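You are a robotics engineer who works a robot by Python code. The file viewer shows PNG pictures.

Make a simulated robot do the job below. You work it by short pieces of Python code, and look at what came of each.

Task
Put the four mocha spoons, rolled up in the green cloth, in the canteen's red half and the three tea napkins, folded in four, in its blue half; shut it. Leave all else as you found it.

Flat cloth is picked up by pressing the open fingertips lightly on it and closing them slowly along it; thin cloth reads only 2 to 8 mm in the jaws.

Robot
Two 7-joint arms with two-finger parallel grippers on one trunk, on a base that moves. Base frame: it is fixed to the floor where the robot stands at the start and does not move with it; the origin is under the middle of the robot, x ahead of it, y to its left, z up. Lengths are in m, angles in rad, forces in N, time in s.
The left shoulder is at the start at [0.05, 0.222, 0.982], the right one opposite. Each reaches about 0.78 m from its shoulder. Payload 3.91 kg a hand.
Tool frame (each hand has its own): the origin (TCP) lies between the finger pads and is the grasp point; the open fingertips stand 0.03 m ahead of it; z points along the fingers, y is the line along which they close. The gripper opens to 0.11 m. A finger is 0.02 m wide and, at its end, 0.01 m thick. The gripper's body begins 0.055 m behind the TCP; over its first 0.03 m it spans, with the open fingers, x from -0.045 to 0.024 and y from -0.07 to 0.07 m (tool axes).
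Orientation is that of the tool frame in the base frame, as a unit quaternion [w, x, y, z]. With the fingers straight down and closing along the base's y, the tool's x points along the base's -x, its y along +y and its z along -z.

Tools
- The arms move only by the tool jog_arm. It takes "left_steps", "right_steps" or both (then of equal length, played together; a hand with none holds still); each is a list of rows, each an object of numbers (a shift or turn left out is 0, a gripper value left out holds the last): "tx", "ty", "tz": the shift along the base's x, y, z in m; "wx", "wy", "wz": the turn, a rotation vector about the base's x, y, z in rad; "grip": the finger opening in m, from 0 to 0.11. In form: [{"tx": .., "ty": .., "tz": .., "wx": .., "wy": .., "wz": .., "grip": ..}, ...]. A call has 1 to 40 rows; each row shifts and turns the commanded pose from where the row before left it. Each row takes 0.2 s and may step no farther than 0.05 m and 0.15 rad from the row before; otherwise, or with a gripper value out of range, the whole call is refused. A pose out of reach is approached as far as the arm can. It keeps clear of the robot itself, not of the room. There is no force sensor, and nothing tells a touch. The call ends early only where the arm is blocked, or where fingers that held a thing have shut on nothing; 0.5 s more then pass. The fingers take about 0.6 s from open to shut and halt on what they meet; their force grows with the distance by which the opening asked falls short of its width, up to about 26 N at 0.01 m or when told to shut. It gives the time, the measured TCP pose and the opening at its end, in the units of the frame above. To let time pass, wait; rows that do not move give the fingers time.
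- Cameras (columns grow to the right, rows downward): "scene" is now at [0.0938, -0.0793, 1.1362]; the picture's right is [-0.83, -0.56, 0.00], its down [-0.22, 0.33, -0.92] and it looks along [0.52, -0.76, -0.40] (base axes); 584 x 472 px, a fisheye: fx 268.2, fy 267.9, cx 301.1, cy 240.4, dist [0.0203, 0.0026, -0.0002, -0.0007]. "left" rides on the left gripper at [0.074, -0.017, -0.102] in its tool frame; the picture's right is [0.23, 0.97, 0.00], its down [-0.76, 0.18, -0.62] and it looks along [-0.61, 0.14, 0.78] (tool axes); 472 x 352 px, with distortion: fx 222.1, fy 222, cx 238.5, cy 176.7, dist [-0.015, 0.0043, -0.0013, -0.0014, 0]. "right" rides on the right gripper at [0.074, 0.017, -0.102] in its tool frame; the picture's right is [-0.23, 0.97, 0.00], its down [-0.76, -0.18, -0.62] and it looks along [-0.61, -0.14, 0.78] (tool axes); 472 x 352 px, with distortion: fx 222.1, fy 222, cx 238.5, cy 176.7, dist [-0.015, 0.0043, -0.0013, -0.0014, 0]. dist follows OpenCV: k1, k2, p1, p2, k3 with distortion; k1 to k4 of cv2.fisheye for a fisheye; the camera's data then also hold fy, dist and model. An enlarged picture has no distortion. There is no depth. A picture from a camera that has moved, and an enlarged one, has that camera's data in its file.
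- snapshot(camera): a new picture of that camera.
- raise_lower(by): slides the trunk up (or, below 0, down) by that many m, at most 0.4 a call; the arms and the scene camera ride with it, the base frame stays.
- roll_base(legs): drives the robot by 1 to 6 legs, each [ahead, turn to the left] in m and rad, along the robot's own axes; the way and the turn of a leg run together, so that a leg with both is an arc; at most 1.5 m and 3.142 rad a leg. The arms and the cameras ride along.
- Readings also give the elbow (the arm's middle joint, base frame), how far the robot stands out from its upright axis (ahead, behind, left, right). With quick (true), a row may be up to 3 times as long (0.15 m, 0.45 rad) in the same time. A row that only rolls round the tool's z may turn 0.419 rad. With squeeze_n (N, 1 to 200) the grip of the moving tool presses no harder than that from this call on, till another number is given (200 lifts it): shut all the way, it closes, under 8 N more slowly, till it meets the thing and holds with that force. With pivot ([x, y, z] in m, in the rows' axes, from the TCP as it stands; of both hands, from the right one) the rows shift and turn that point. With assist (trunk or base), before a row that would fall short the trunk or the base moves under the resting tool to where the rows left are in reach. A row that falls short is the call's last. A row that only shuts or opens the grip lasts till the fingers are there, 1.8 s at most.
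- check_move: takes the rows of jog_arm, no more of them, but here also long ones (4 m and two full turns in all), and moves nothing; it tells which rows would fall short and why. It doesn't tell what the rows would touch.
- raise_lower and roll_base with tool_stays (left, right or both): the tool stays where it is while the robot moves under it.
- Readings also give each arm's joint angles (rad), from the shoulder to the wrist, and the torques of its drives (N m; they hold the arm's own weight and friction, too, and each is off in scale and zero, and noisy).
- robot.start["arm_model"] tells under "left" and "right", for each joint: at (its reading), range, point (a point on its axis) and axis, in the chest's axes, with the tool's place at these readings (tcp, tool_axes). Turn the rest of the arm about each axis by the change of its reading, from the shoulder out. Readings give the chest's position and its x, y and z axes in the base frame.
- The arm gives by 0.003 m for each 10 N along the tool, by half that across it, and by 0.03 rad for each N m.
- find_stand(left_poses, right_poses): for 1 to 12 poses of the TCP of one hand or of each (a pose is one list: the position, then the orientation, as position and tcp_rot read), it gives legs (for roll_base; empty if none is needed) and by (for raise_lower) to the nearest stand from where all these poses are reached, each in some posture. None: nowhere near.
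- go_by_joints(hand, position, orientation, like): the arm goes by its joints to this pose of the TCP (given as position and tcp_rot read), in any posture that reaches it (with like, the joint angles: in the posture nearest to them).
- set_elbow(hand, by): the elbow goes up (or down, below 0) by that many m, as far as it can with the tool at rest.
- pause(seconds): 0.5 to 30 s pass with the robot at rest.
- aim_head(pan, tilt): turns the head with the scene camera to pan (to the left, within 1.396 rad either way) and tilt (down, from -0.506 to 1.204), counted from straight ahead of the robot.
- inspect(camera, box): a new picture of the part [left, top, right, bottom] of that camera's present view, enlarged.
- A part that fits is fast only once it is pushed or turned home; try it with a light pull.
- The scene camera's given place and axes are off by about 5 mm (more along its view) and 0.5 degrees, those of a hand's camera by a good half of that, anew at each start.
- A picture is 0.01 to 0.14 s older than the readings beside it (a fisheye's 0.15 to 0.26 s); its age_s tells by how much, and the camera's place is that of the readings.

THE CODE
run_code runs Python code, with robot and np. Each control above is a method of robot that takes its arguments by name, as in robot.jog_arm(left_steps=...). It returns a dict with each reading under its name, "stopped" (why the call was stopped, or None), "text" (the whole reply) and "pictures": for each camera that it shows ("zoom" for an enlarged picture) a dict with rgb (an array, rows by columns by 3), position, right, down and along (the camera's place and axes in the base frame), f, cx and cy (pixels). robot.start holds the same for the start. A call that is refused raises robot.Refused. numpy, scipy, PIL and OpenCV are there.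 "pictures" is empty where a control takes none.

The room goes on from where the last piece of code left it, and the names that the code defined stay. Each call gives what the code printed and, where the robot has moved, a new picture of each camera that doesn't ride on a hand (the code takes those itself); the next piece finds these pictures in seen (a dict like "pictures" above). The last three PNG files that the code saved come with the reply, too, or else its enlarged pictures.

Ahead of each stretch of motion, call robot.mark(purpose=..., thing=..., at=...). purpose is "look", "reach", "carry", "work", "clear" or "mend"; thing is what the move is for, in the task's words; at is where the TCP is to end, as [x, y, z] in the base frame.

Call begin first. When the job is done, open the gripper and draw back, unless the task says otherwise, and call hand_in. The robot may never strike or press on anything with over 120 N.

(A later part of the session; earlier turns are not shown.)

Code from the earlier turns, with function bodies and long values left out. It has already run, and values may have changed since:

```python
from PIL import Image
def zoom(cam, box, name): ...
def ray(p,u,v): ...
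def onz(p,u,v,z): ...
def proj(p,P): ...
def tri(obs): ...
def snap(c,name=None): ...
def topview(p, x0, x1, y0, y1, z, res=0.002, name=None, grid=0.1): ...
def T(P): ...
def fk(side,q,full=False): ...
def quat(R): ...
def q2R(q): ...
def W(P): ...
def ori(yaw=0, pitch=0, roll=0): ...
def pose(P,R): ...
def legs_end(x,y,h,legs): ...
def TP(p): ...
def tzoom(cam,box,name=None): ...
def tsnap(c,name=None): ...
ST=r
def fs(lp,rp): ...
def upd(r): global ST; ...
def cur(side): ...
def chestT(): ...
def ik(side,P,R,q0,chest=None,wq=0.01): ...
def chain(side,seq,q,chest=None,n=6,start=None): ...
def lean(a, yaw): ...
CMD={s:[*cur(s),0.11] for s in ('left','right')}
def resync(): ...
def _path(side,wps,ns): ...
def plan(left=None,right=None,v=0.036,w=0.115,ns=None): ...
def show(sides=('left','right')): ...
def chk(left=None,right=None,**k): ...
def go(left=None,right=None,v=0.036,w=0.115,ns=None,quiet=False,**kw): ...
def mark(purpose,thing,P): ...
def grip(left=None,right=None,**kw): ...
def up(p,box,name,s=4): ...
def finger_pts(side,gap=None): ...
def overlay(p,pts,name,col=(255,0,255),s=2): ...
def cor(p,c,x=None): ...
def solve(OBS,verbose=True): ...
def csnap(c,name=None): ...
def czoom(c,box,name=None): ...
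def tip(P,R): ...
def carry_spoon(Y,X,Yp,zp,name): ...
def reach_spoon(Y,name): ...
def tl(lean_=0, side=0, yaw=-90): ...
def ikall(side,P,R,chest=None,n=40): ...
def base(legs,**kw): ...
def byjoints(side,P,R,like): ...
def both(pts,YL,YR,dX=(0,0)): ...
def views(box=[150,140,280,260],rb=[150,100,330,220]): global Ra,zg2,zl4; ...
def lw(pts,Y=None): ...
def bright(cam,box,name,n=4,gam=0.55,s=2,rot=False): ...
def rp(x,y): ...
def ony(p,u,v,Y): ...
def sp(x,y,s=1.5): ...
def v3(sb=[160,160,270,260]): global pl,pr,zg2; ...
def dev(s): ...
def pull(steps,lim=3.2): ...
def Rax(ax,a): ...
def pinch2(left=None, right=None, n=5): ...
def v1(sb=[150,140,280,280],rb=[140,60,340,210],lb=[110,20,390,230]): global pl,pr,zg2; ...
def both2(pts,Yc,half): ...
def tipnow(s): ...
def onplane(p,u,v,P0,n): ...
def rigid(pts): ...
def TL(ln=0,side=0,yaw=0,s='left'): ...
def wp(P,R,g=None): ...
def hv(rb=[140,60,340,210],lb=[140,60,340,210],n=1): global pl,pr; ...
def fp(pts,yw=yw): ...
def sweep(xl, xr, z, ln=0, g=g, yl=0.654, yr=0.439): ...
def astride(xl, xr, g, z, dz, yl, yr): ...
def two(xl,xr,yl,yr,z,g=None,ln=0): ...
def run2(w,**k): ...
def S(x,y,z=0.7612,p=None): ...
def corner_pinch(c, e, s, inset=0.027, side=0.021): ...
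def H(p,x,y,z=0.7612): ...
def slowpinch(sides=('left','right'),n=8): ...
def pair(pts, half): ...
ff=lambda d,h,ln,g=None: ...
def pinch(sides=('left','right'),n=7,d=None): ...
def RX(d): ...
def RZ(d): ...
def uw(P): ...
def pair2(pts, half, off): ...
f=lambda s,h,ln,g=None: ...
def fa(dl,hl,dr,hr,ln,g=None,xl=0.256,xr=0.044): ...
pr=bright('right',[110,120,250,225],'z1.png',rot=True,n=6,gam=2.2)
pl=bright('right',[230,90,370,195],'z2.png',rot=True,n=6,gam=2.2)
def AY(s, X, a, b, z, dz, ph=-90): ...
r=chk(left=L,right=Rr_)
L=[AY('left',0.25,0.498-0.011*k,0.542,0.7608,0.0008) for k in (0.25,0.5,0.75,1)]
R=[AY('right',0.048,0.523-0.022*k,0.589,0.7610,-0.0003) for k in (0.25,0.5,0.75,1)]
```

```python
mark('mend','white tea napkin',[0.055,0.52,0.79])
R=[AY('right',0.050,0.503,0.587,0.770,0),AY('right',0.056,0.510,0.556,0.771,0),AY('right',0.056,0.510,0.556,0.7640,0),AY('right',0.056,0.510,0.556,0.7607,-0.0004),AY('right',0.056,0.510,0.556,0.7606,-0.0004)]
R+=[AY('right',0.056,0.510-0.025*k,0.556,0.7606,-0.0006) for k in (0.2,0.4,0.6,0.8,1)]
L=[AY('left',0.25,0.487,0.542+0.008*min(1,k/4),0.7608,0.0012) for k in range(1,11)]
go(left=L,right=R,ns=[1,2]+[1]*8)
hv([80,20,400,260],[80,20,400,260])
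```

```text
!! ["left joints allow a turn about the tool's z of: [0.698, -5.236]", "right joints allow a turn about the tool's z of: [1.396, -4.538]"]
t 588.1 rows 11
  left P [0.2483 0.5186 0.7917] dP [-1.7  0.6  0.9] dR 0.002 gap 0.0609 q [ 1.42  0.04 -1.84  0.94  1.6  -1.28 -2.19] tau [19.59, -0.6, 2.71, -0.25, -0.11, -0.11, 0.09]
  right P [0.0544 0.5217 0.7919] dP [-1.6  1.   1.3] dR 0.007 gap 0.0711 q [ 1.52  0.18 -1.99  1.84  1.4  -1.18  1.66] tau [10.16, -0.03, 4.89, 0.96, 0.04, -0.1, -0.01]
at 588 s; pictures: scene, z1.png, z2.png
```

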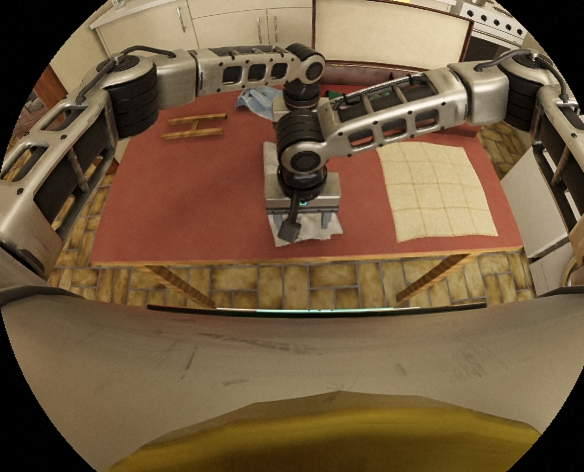

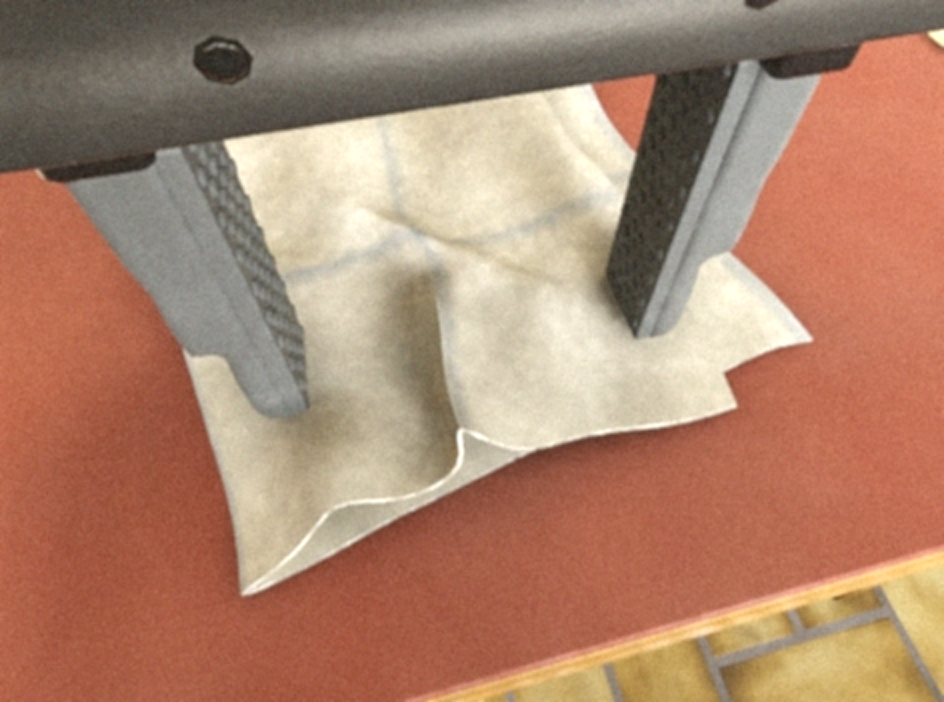

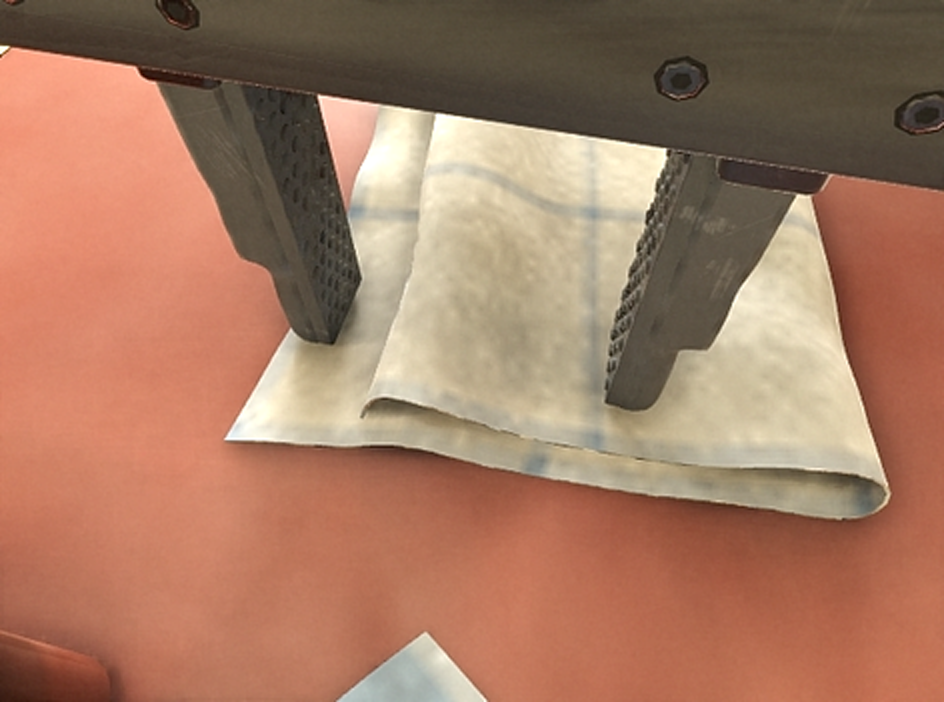

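```python
pts=[(0.15,0.522,0.80,-88,0,0,0.06,0.098),(0.148,0.525,0.825,-50,0,3,0.052,0.085),(0.147,0.53,0.82,0,0,6,0.048,0.06)]
w=pair(pts,0.06)
print(w[0]); print(w[-1])
L=[a for a,b in w]; R=[b for a,b in w]
r=chk(left=L,right=R); print(r['text'][:600] if isinstance(r,dict) else r)
from PIL import Image
Image.fromarray(robot.start['pictures']['scene']['rgb']).resize((1168,944),Image.LANCZOS).save('z1.png')
print(ST['stands out'],T(ST['left_elbow']),T(ST['right_elbow']))
```

```text
Traceback (most recent call last):
  File "code187", line 3, in <module>
    print(w[0]); print(w[-1])
          ~^^^
KeyError: 0
at 588 s; pictures: none, as the robot has not moved
```

```python
print(w.keys()); print(w['left'][0]); print(w['left'][-1]); print(w['right'][-1])
r=chk(**w); print(r['text'][:600] if isinstance(r,dict) else r)
from PIL import Image
Image.fromarray(robot.start['pictures']['scene']['rgb']).resize((1168,944),Image.LANCZOS).save('z1.png')
print(ST['stands out'],T(ST['left_elbow']),T(ST['right_elbow']))
```

```text
dict_keys(['left', 'right'])
(array([0.2479, 0.5254, 0.83  ]), array([[ 0.9994,  0.0349,  0.    ],
       [ 0.0349, -0.9994,  0.    ],
       [ 0.    ,  0.    , -1.    ]]), 0.06)
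(array([0.147 , 0.5931, 0.8498]), array([[-0.    ,  1.    ,  0.    ],
       [ 0.9945,  0.    , -0.1045],
       [-0.1045, -0.    , -0.9945]]), 0.048)
(array([0.147 , 0.4669, 0.8498]), array([[-0.    , -1.    ,  0.    ],
       [-0.9945,  0.    ,  0.1045],
       [-0.1045,  0.    , -0.9945]]), 0.048)
16 rows: every row is in reach
every row is in reach
[0.63, 0.29, 0.29, 0.32] [0.0736 0.7277 1.068 ] [0.0572 0.257  1.095 ]
at 588 s; pictures: scene, z1.png
```

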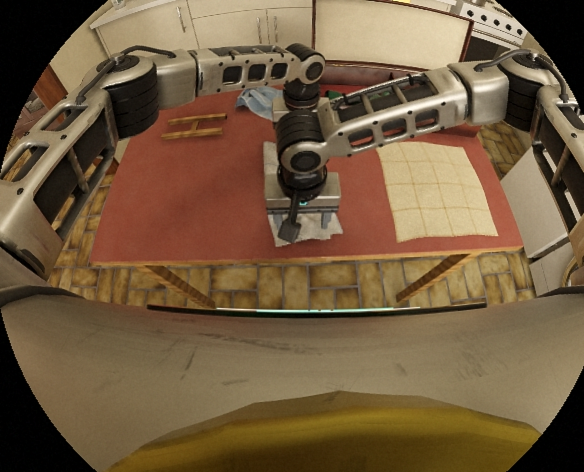

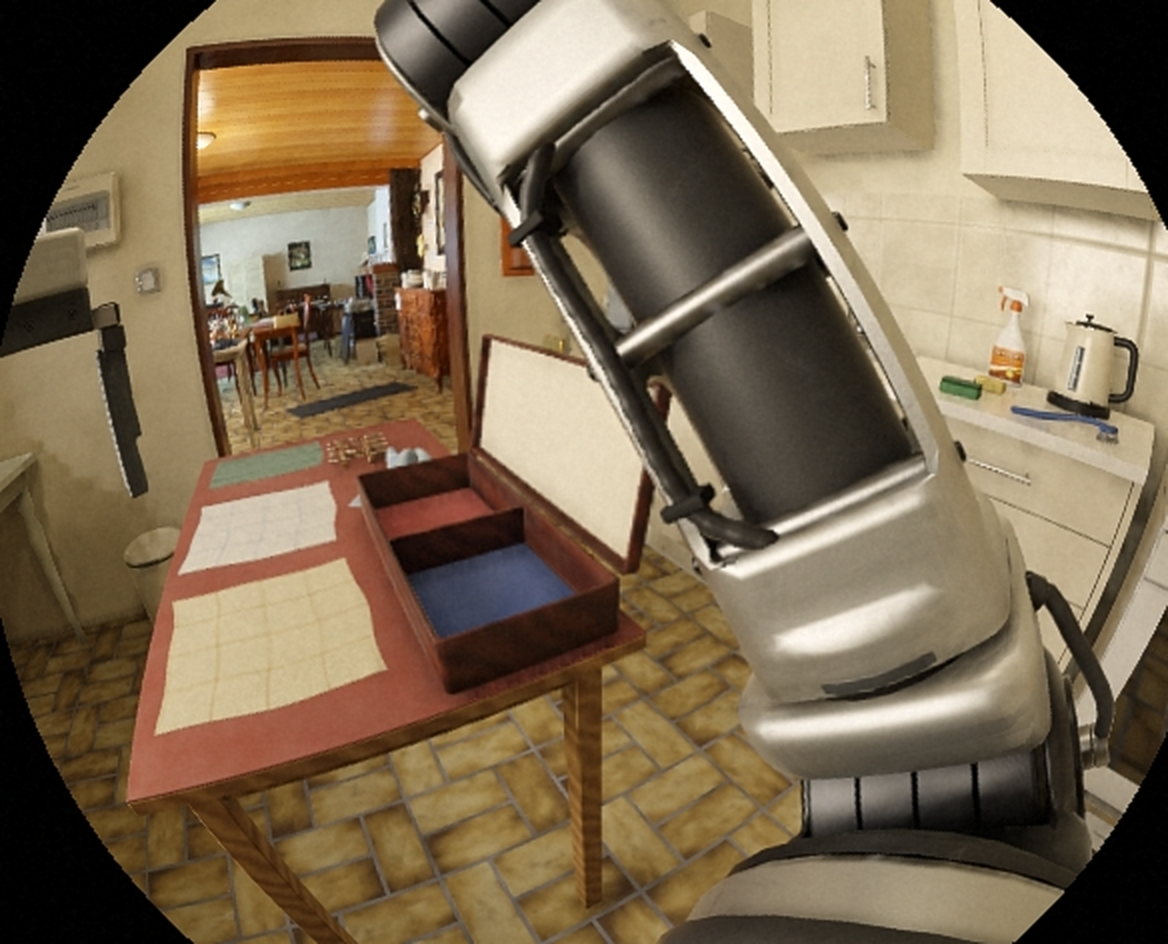

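```python
mark('reach','white tea napkin',[0.147,0.53,0.85])
go(**w)
hv([80,20,400,260],[80,20,400,260])
zg2=bright('scene',[180,120,460,340],'z3.png',n=1,s=1.5,gam=1.2)
```

```text
!! ["left joints allow a turn about the tool's z of: [2.618, -3.316]", "right joints allow a turn about the tool's z of: [3.316, -2.618]"]
t 591.8 rows 16
  left P [0.1461 0.5934 0.8499] dP [-0.9  0.2  0.1] dR 0.006 gap 0.0486 q [ 1.58  0.54 -1.84  1.78  1.56 -1.21 -0.29] tau [17.1, -0.52, 3.8, -0.42, 0.1, -0.02, -0.02]
  right P [0.1464 0.4679 0.85  ] dP [-0.6  1.   0.2] dR 0.002 gap 0.0473 q [ 1.63  0.4  -1.9   1.7   1.62 -1.16 -0.33] tau [12.08, 0.2, 6.25, 0.39, -0.08, 0.18, 0.04]
at 592 s; pictures: scene, z1.png, z2.png, z3.png
```

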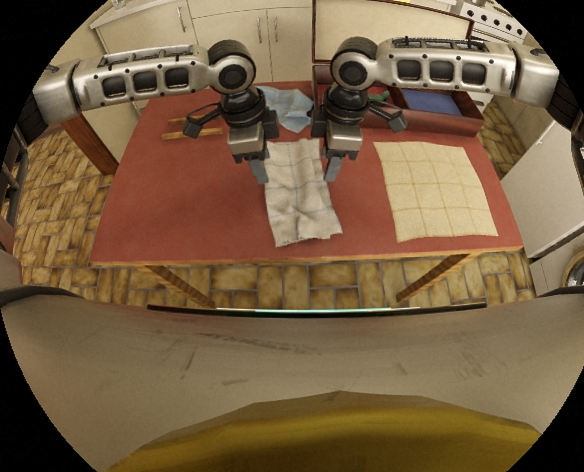

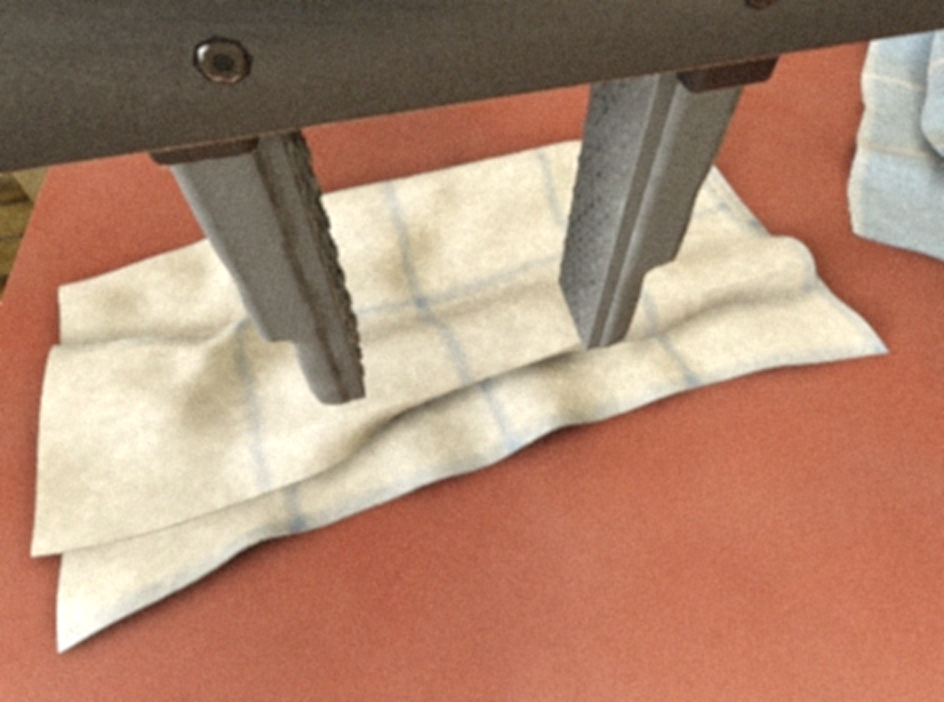

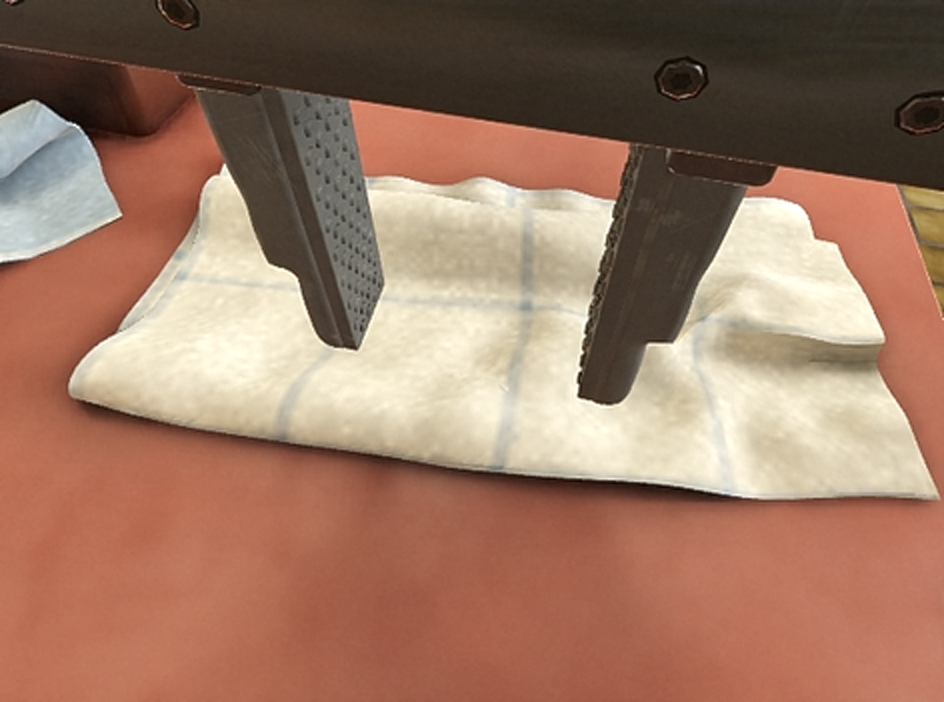

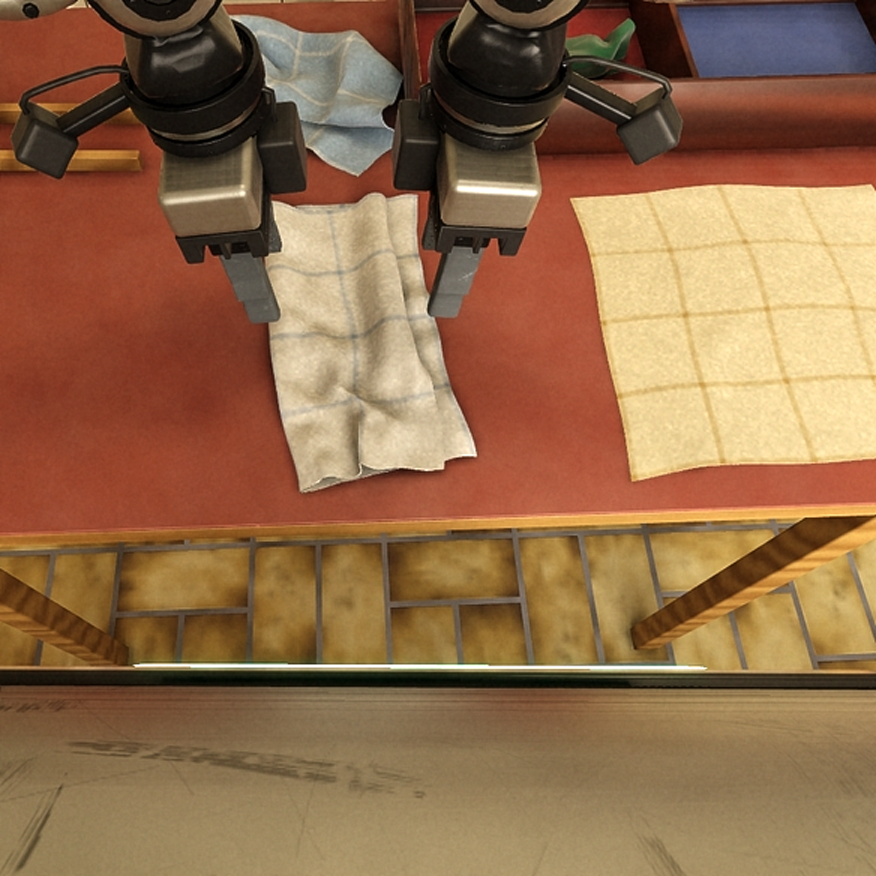

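```python
print('spine',H(pl,497,468,0.762),S(271,337,0.762))
print('mid',H(pl,526,308,0.763),H(pr,420,302,0.763),S(353,333,0.763))
print('uphem',H(pr,478,378,0.768),S(410,320,0.768))
print('lowline',H(pr,486,390,0.761),'lowhem',H(pr,512,452,0.761),S(432,318,0.761))
for x,y in [(400,412),(560,352),(300,483),(660,335)]: print('up',H(pr,x,y,0.766))
for x,y in [(410,492),(580,423),(300,532),(695,386)]: print('lo',H(pr,x,y,0.761))
print([S(*a) for a in [(299,492),(476,456),(417,195),(272,203)]])
```

```text
spine [0.1382 0.5921 0.762 ] [0.14   0.5945 0.762 ]
mid [0.1402 0.5322 0.763 ] [0.1395 0.5318 0.763 ] [0.1409 0.5318 0.763 ]
uphem [0.1517 0.4931 0.768 ] [0.1479 0.488  0.768 ]
lowline [0.154  0.4925 0.761 ] lowhem [0.1565 0.4702 0.761 ] [0.1544 0.4702 0.761 ]
up [0.1262 0.4885 0.766 ]
up [0.1801 0.4973 0.766 ]
up [0.0955 0.4733 0.766 ]
up [0.2142 0.4956 0.766 ]
lo [0.1251 0.4655 0.761 ]
lo [0.1792 0.4742 0.761 ]
lo [0.0939 0.4618 0.761 ]
lo [0.219  0.4776 0.761 ]
[array([0.0111, 0.572 , 0.7612]), array([0.0347, 0.4472, 0.7612]), array([0.2815, 0.4743, 0.7612]), array([0.2766, 0.5972, 0.7612])]
at 592 s; pictures: none, as the robot has not moved
```

```python
def one(s,x,y,z,phi,lean,splay,g):
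    return pair([(x,y,z,phi,lean,splay,g,0.0)],0.0)[s][0]
def two(l,r):
    return dict(left=[one('left',*a) for a in l],right=[one('right',*a) for a in r])
print(tip(*one('left',0.1405,0.572,0.775,5,0,13,0.046)[:2]))
mark('reach','white tea napkin',[0.147,0.525,0.79])
w=two([(0.1405,0.573,0.775,4,0,13,0.046),(0.1405,0.572,0.765,4,0,13,0.046),(0.1405,0.572,0.7617,4,0,13,0.046)],
      [(0.1545,0.477,0.775,7,0,2,0.046),(0.1545,0.4775,0.763,7,0,2,0.046),(0.1545,0.4775,0.7598,7,0,2,0.046)])
go(**w,ns=[3,1,1])
hv([80,20,400,260],[80,20,400,260])
zg2=bright('scene',[180,120,460,340],'z3.png',n=1,s=1.5,gam=1.2)
```

```text
[0.1393 0.5854 0.8335]
  !! ["left joints allow a turn about the tool's z of: [2.793, -3.316]", "right joints allow a turn about the tool's z of: [3.491, -2.443]"]
t 593.3 rows 5
  left P [0.1387 0.5792 0.7927] dP [-1.3  0.4  1.8] dR 0.002 gap 0.0458 q [ 1.44  0.55 -1.88  1.77  1.43 -1.   -0.22] tau [15.68, -0.34, 2.92, 0.19, 0.06, 0.13, 0.06]
  right P [0.1542 0.4766 0.7917] dP [-0.4  0.2  1.9] dR 0.005 gap 0.0441 q [ 1.52  0.29 -1.96  1.55  1.54 -1.14 -0.46] tau [11.37, -0.41, 4.82, 0.36, -0.22, 0.2, 0.04]
at 593 s; pictures: scene, z1.png, z2.png, z3.png
```

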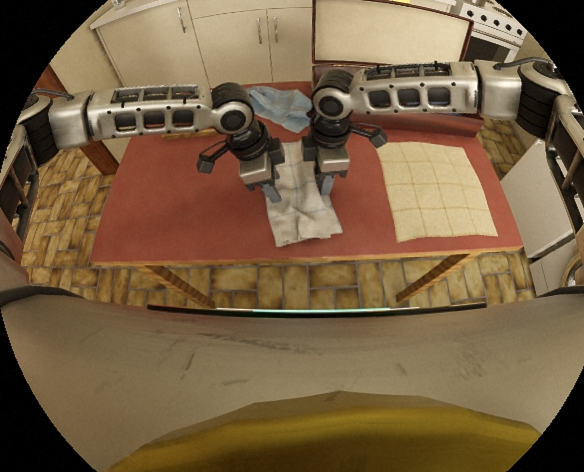

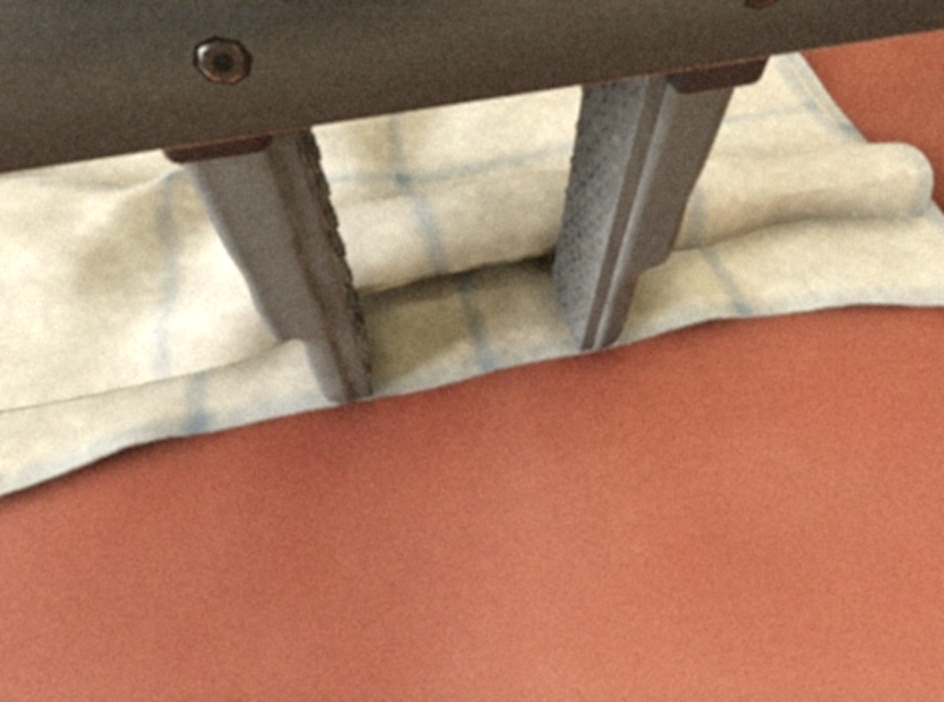

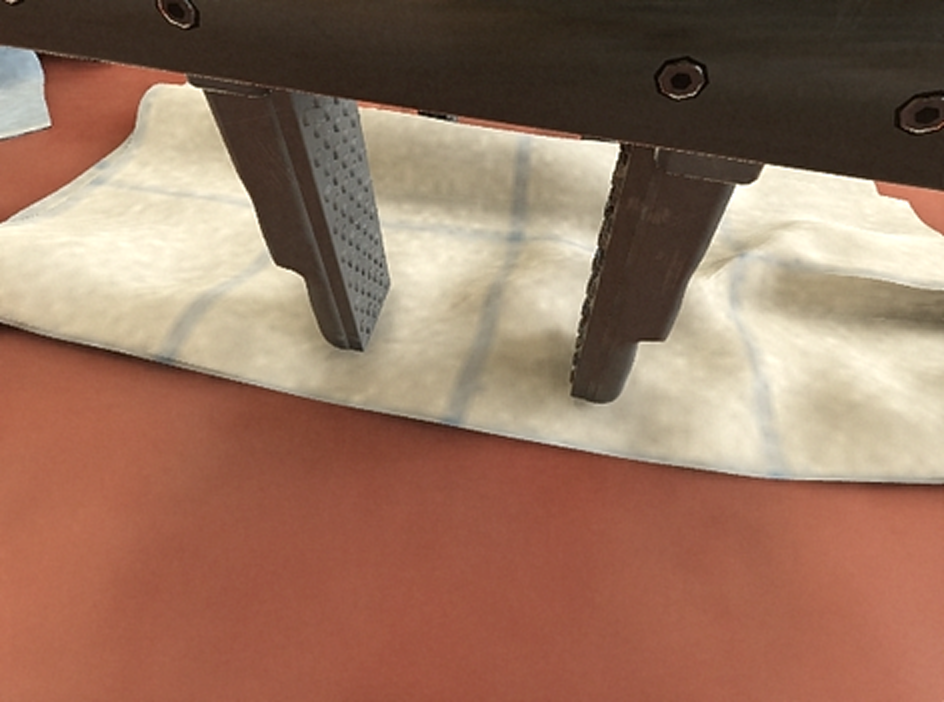

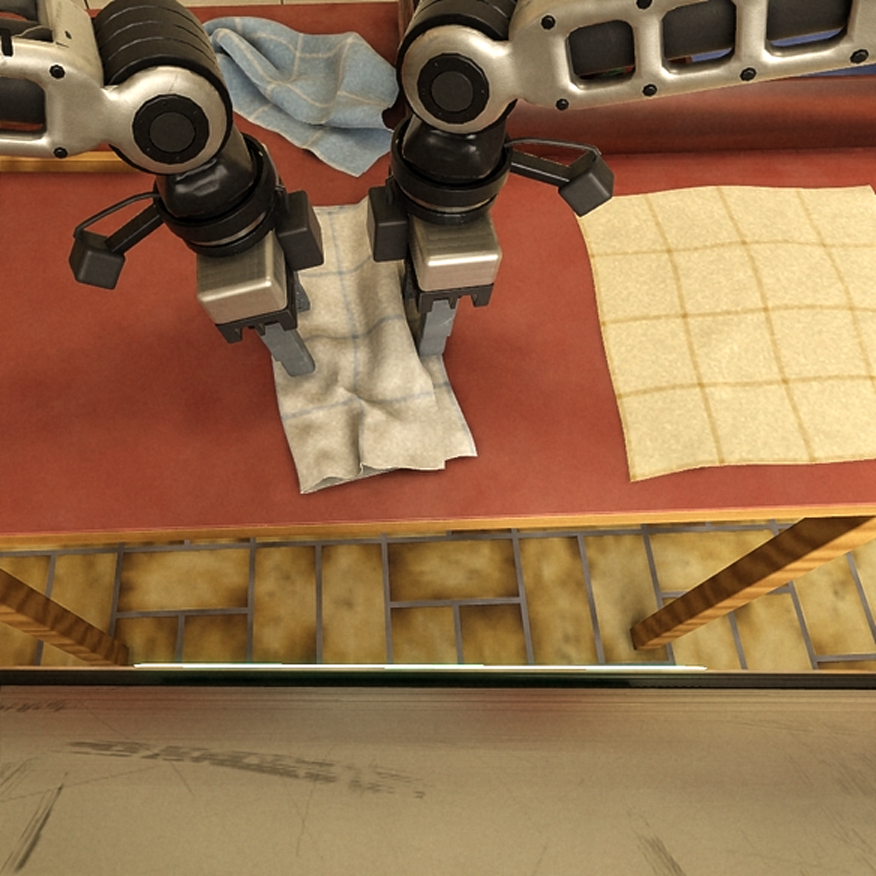

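```python
mark('work','white tea napkin',[0.147,0.525,0.79])
pinch(('left','right'),7,d={'left':np.array([0.004,0,0.0]),'right':np.array([-0.004,0,0.0])})
hv([140,60,340,210],[140,60,340,210])
zg2=bright('scene',[180,120,460,340],'z3.png',n=1,s=1.5,gam=1.2)
```

```text
!! ["left joints allow a turn about the tool's z of: [2.793, -3.316]", "right joints allow a turn about the tool's z of: [3.491, -2.443]"]
  left P [0.1427 0.5789 0.7929] dP [-1.4  0.2  2. ] dR 0.006 gap 0.0021 q [ 1.44  0.55 -1.88  1.75  1.44 -1.   -0.23] tau [15.45, 0.08, 2.84, 0.14, 0.02, -0.09, 0.02]
  right P [0.15   0.4775 0.7917] dP [-0.6  1.   1.9] dR 0.008 gap 0.0021 q [ 1.52  0.3  -1.96  1.57  1.53 -1.13 -0.44] tau [10.71, 0.36, 4.55, 0.57, 0.06, -0.12, 0.0]
pinch times 593.3 597.1 597.5
at 598 s; pictures: scene, z1.png, z2.png, z3.png
```

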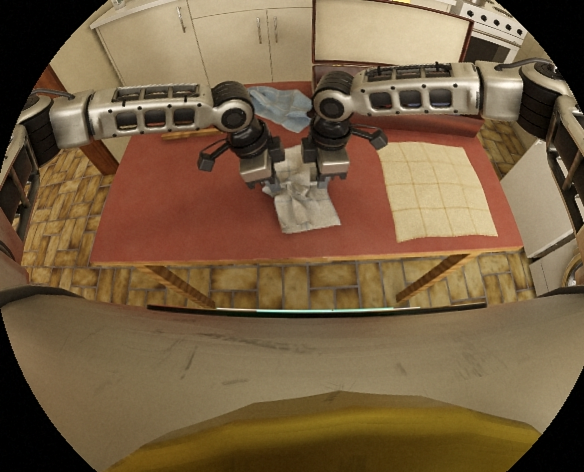

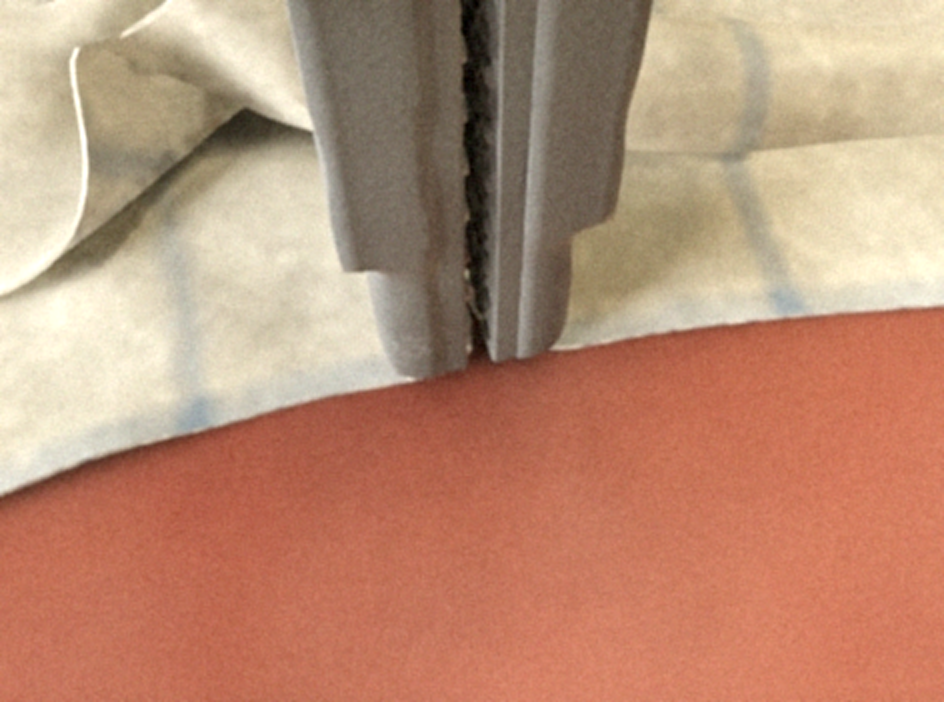

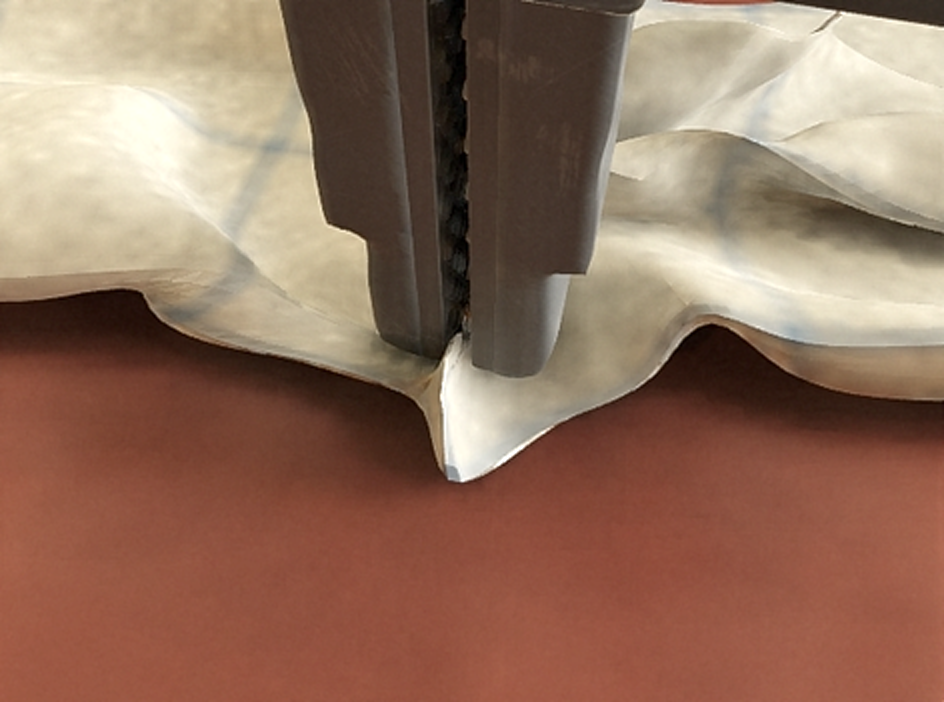

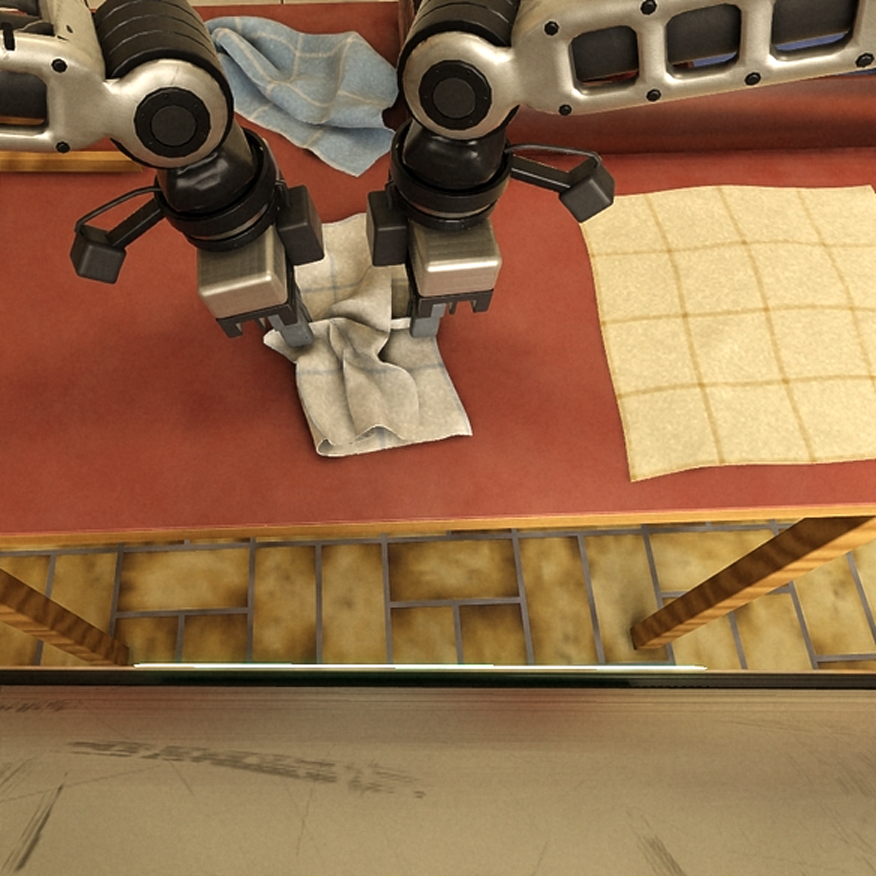

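```python
mark('carry','white tea napkin',[0.147,0.525,0.95])
w=two([(0.145,0.573,0.79,2,0,11,0.0),(0.146,0.574,0.84,0,0,9,0.0)],
      [(0.150,0.477,0.79,3,0,4,0.0),(0.148,0.476,0.84,0,0,6,0.0)])
go(**w,ns=[3,4])
hv([80,20,400,300],[80,20,400,300])
zg2=bright('scene',[180,100,460,320],'z3.png',n=1,s=1.5,gam=1.2)
```

```text
!! ["left joints allow a turn about the tool's z of: [2.618, -3.316]", "right joints allow a turn about the tool's z of: [3.316, -2.618]"]
t 599.3 rows 7
  left P [0.1453 0.5793 0.8699] dP [-0.7  0.6  0.3] dR 0.004 gap 0.0021 q [ 1.6   0.54 -1.81  1.8   1.59 -1.2  -0.29] tau [18.36, 0.63, 3.84, 0.13, 0.1, -0.16, 0.07]
  right P [0.1471 0.4729 0.87  ] dP [-0.9  0.1  0.2] dR 0.003 gap 0.0021 q [ 1.66  0.39 -1.88  1.7   1.65 -1.19 -0.33] tau [12.66, -0.34, 6.49, 0.28, 0.03, -0.03, 0.05]
at 599 s; pictures: scene, z1.png, z2.png, z3.png
```

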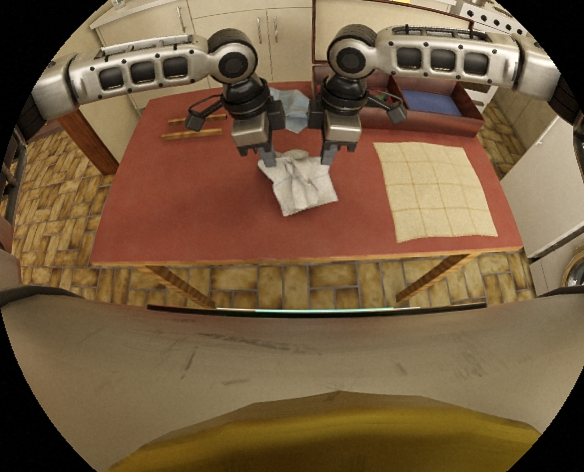

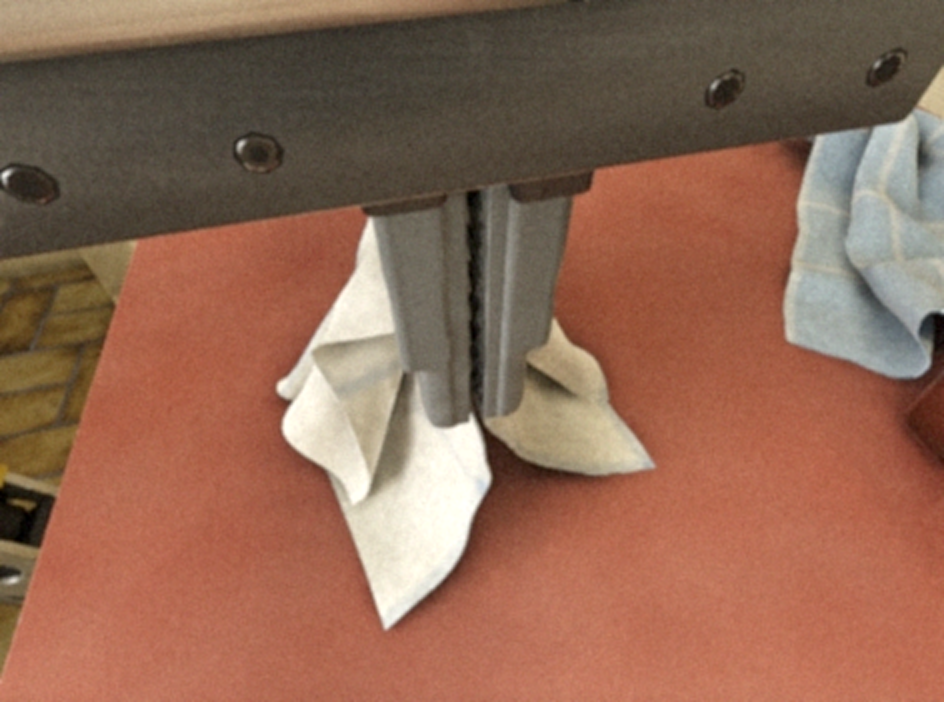

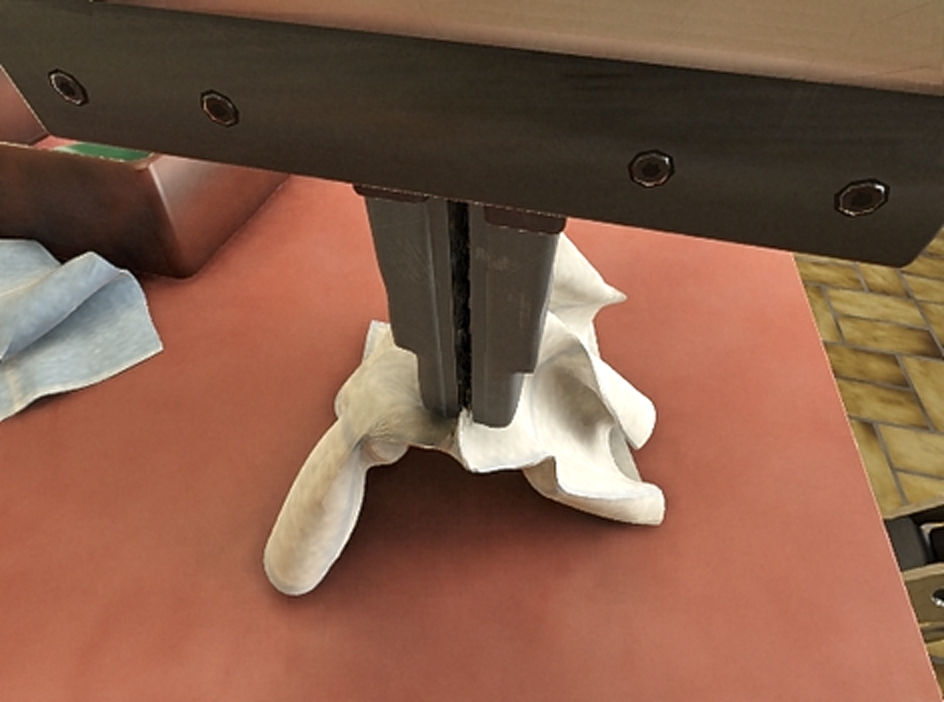

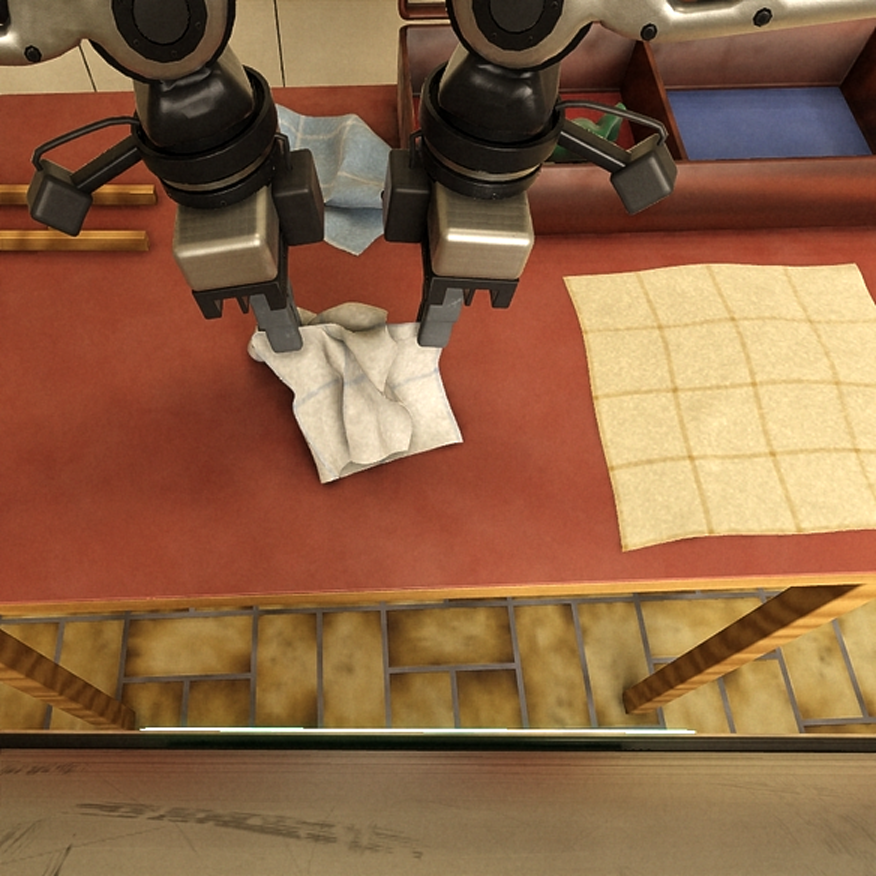

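```python
mark('mend','white tea napkin',[0.147,0.525,0.79])
w=two([(0.145,0.574,0.79,2,0,11,0.0),(0.1445,0.573,0.768,4,0,13,0.0),(0.1445,0.573,0.7632,4,0,13,0.0)],
      [(0.150,0.476,0.79,3,0,4,0.0),(0.1505,0.4765,0.766,7,0,2,0.0),(0.1505,0.4765,0.7610,7,0,2,0.0)])
go(**w,ns=[5,3,2])
hv([80,20,400,300],[80,20,400,300])
zg2=bright('scene',[180,100,460,320],'z3.png',n=1,s=1.5,gam=1.2)
```

```text
!! ["left joints allow a turn about the tool's z of: [2.793, -3.316]", "right joints allow a turn about the tool's z of: [3.491, -2.443]"]
t 601.9 rows 10
  left P [0.1427 0.5804 0.7941] dP [-1.4  0.7  1.7] dR 0.005 gap 0.0021 q [ 1.45  0.55 -1.88  1.76  1.44 -1.01 -0.24] tau [16.82, -0.37, 3.05, -0.43, 0.13, 0.03, 0.06]
  right P [0.1497 0.4762 0.793 ] dP [-0.9  0.8  2. ] dR 0.002 gap 0.0021 q [ 1.54  0.29 -1.98  1.57  1.55 -1.12 -0.44] tau [11.26, -0.54, 5.0, -0.12, -0.11, 0.09, -0.06]
at 602 s; pictures: scene, z1.png, z2.png, z3.png
```

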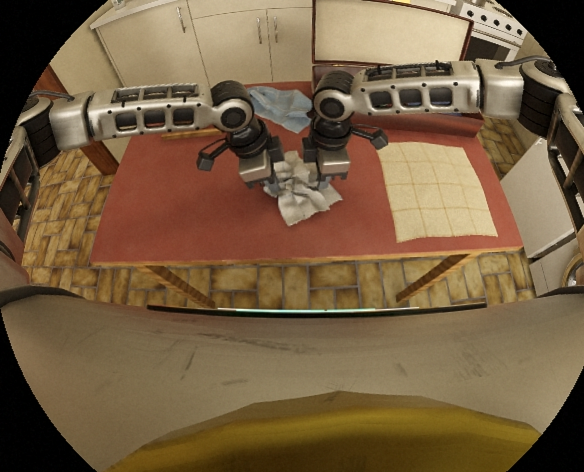

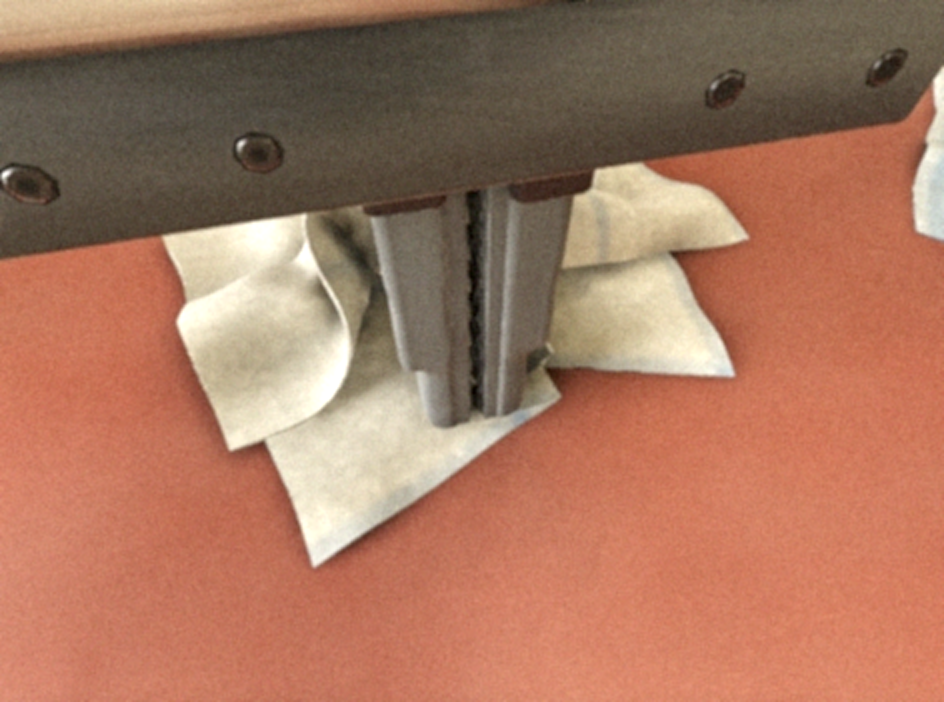

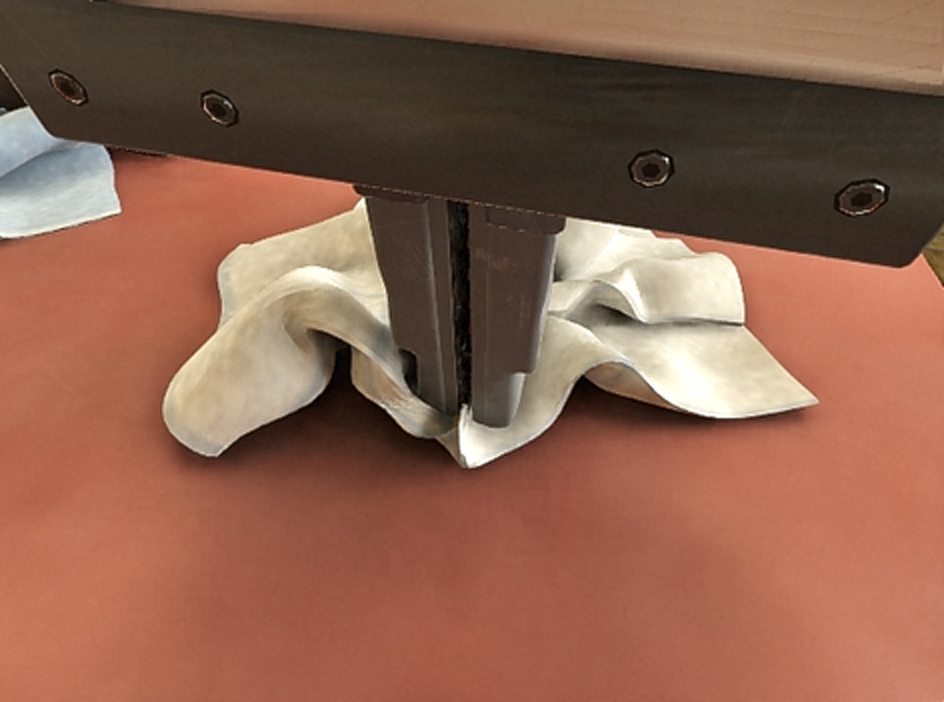

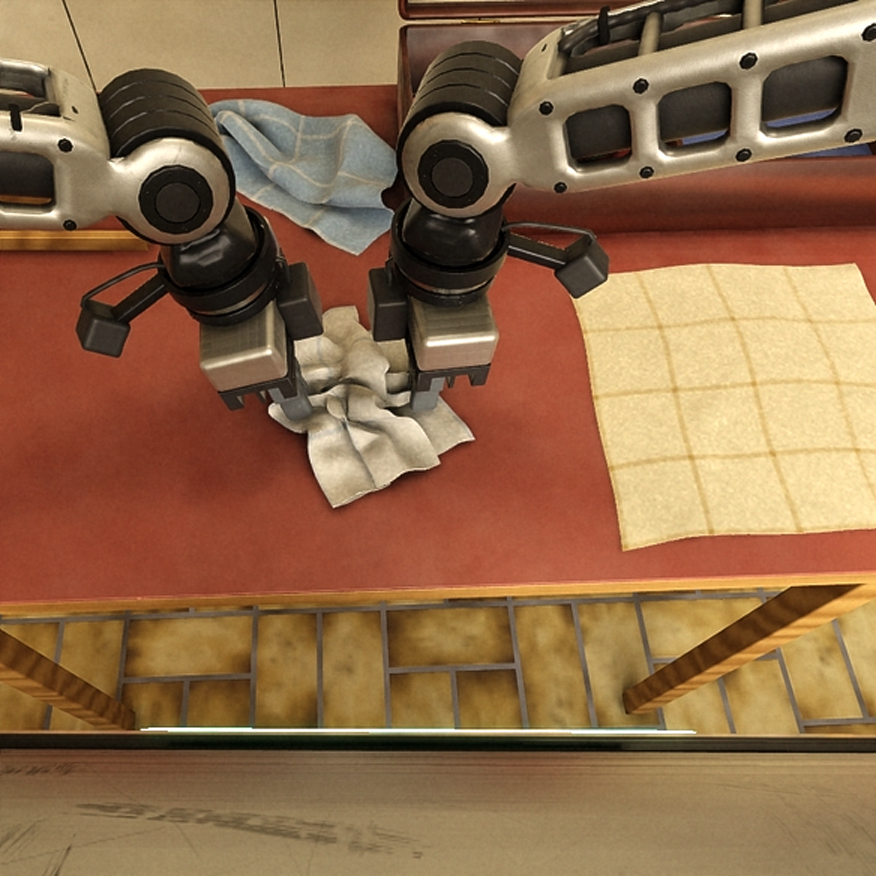

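```python
cn=H(pr,315,566,0.761); cf=H(pr,733,376,0.761)
print('near',cn,'hem',H(pr,440,482,0.762),H(pr,560,398,0.763),'edge',H(pr,268,440,0.761),S(474,440))
print('far',cf,'hem',H(pr,640,372,0.761),H(pr,545,368,0.761),'edge',H(pr,668,255,0.761))
print('top near',H(pr,230,450,0.762),H(pr,330,405,0.77),'top far',H(pr,750,238,0.763),H(pr,565,268,0.765))
```

```text
near [0.1107 0.438  0.761 ] hem [0.1393 0.4536 0.762 ] [0.1725 0.4726 0.763 ] edge [0.0963 0.4701 0.761 ] [0.1081 0.439  0.7612]
far [0.222  0.4753 0.761 ] hem [0.1969 0.4795 0.761 ] [0.1708 0.4839 0.761 ] edge [0.2203 0.524  0.761 ]
top near [0.0875 0.4678 0.762 ] [0.1136 0.4731 0.77  ] top far [0.2493 0.5268 0.763 ] [0.1836 0.5182 0.765 ]
at 602 s; pictures: none, as the robot has not moved
```

```python
mark('mend','white tea napkin',[0.235,0.555,0.83])
w=two([(0.1445,0.573,0.767,4,0,13,0.022),(0.145,0.574,0.775,4,0,13,0.026),(0.15,0.578,0.81,8,0,10,0.03),(0.20,0.58,0.825,50,0,3,0.04),(0.235,0.558,0.81,90,0,0,0.042)],
      [(0.1505,0.4765,0.765,7,0,2,0.022),(0.1505,0.476,0.773,7,0,2,0.026),(0.152,0.468,0.81,6,0,4,0.03),(0.175,0.42,0.825,3,0,8,0.04),(0.19,0.405,0.82,0,0,10,0.043)])
r=chk(**w)
if 'every row' in r['text']:
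    go(**w)
    hv([80,20,400,300],[80,20,400,300])
    zg2=bright('scene',[180,100,460,320],'z3.png',n=1,s=1.5,gam=1.2)
```

```text
18 rows: every row is in reach
  !! ["left joints allow a turn about the tool's z of: [4.014, -1.92]", "right joints allow a turn about the tool's z of: [3.665, -2.269]"]
t 605.9 rows 18
  left P [0.234  0.5585 0.8401] dP [-1.   0.5  0.1] dR 0.002 gap 0.0416 q [ 1.54  0.24 -1.84  1.24  1.63 -1.3   1.04] tau [20.46, -0.3, 3.44, -1.03, -0.05, -0.04, -0.02]
  right P [0.1885 0.4002 0.8493] dP [-1.5  0.4 -0.2] dR 0.001 gap 0.0416 q [ 1.59  0.58 -1.86  1.6   1.68 -1.14 -0.62] tau [12.68, -0.81, 6.59, -0.07, 0.1, 0.11, 0.05]
at 606 s; pictures: scene, z1.png, z2.png, z3.png
```

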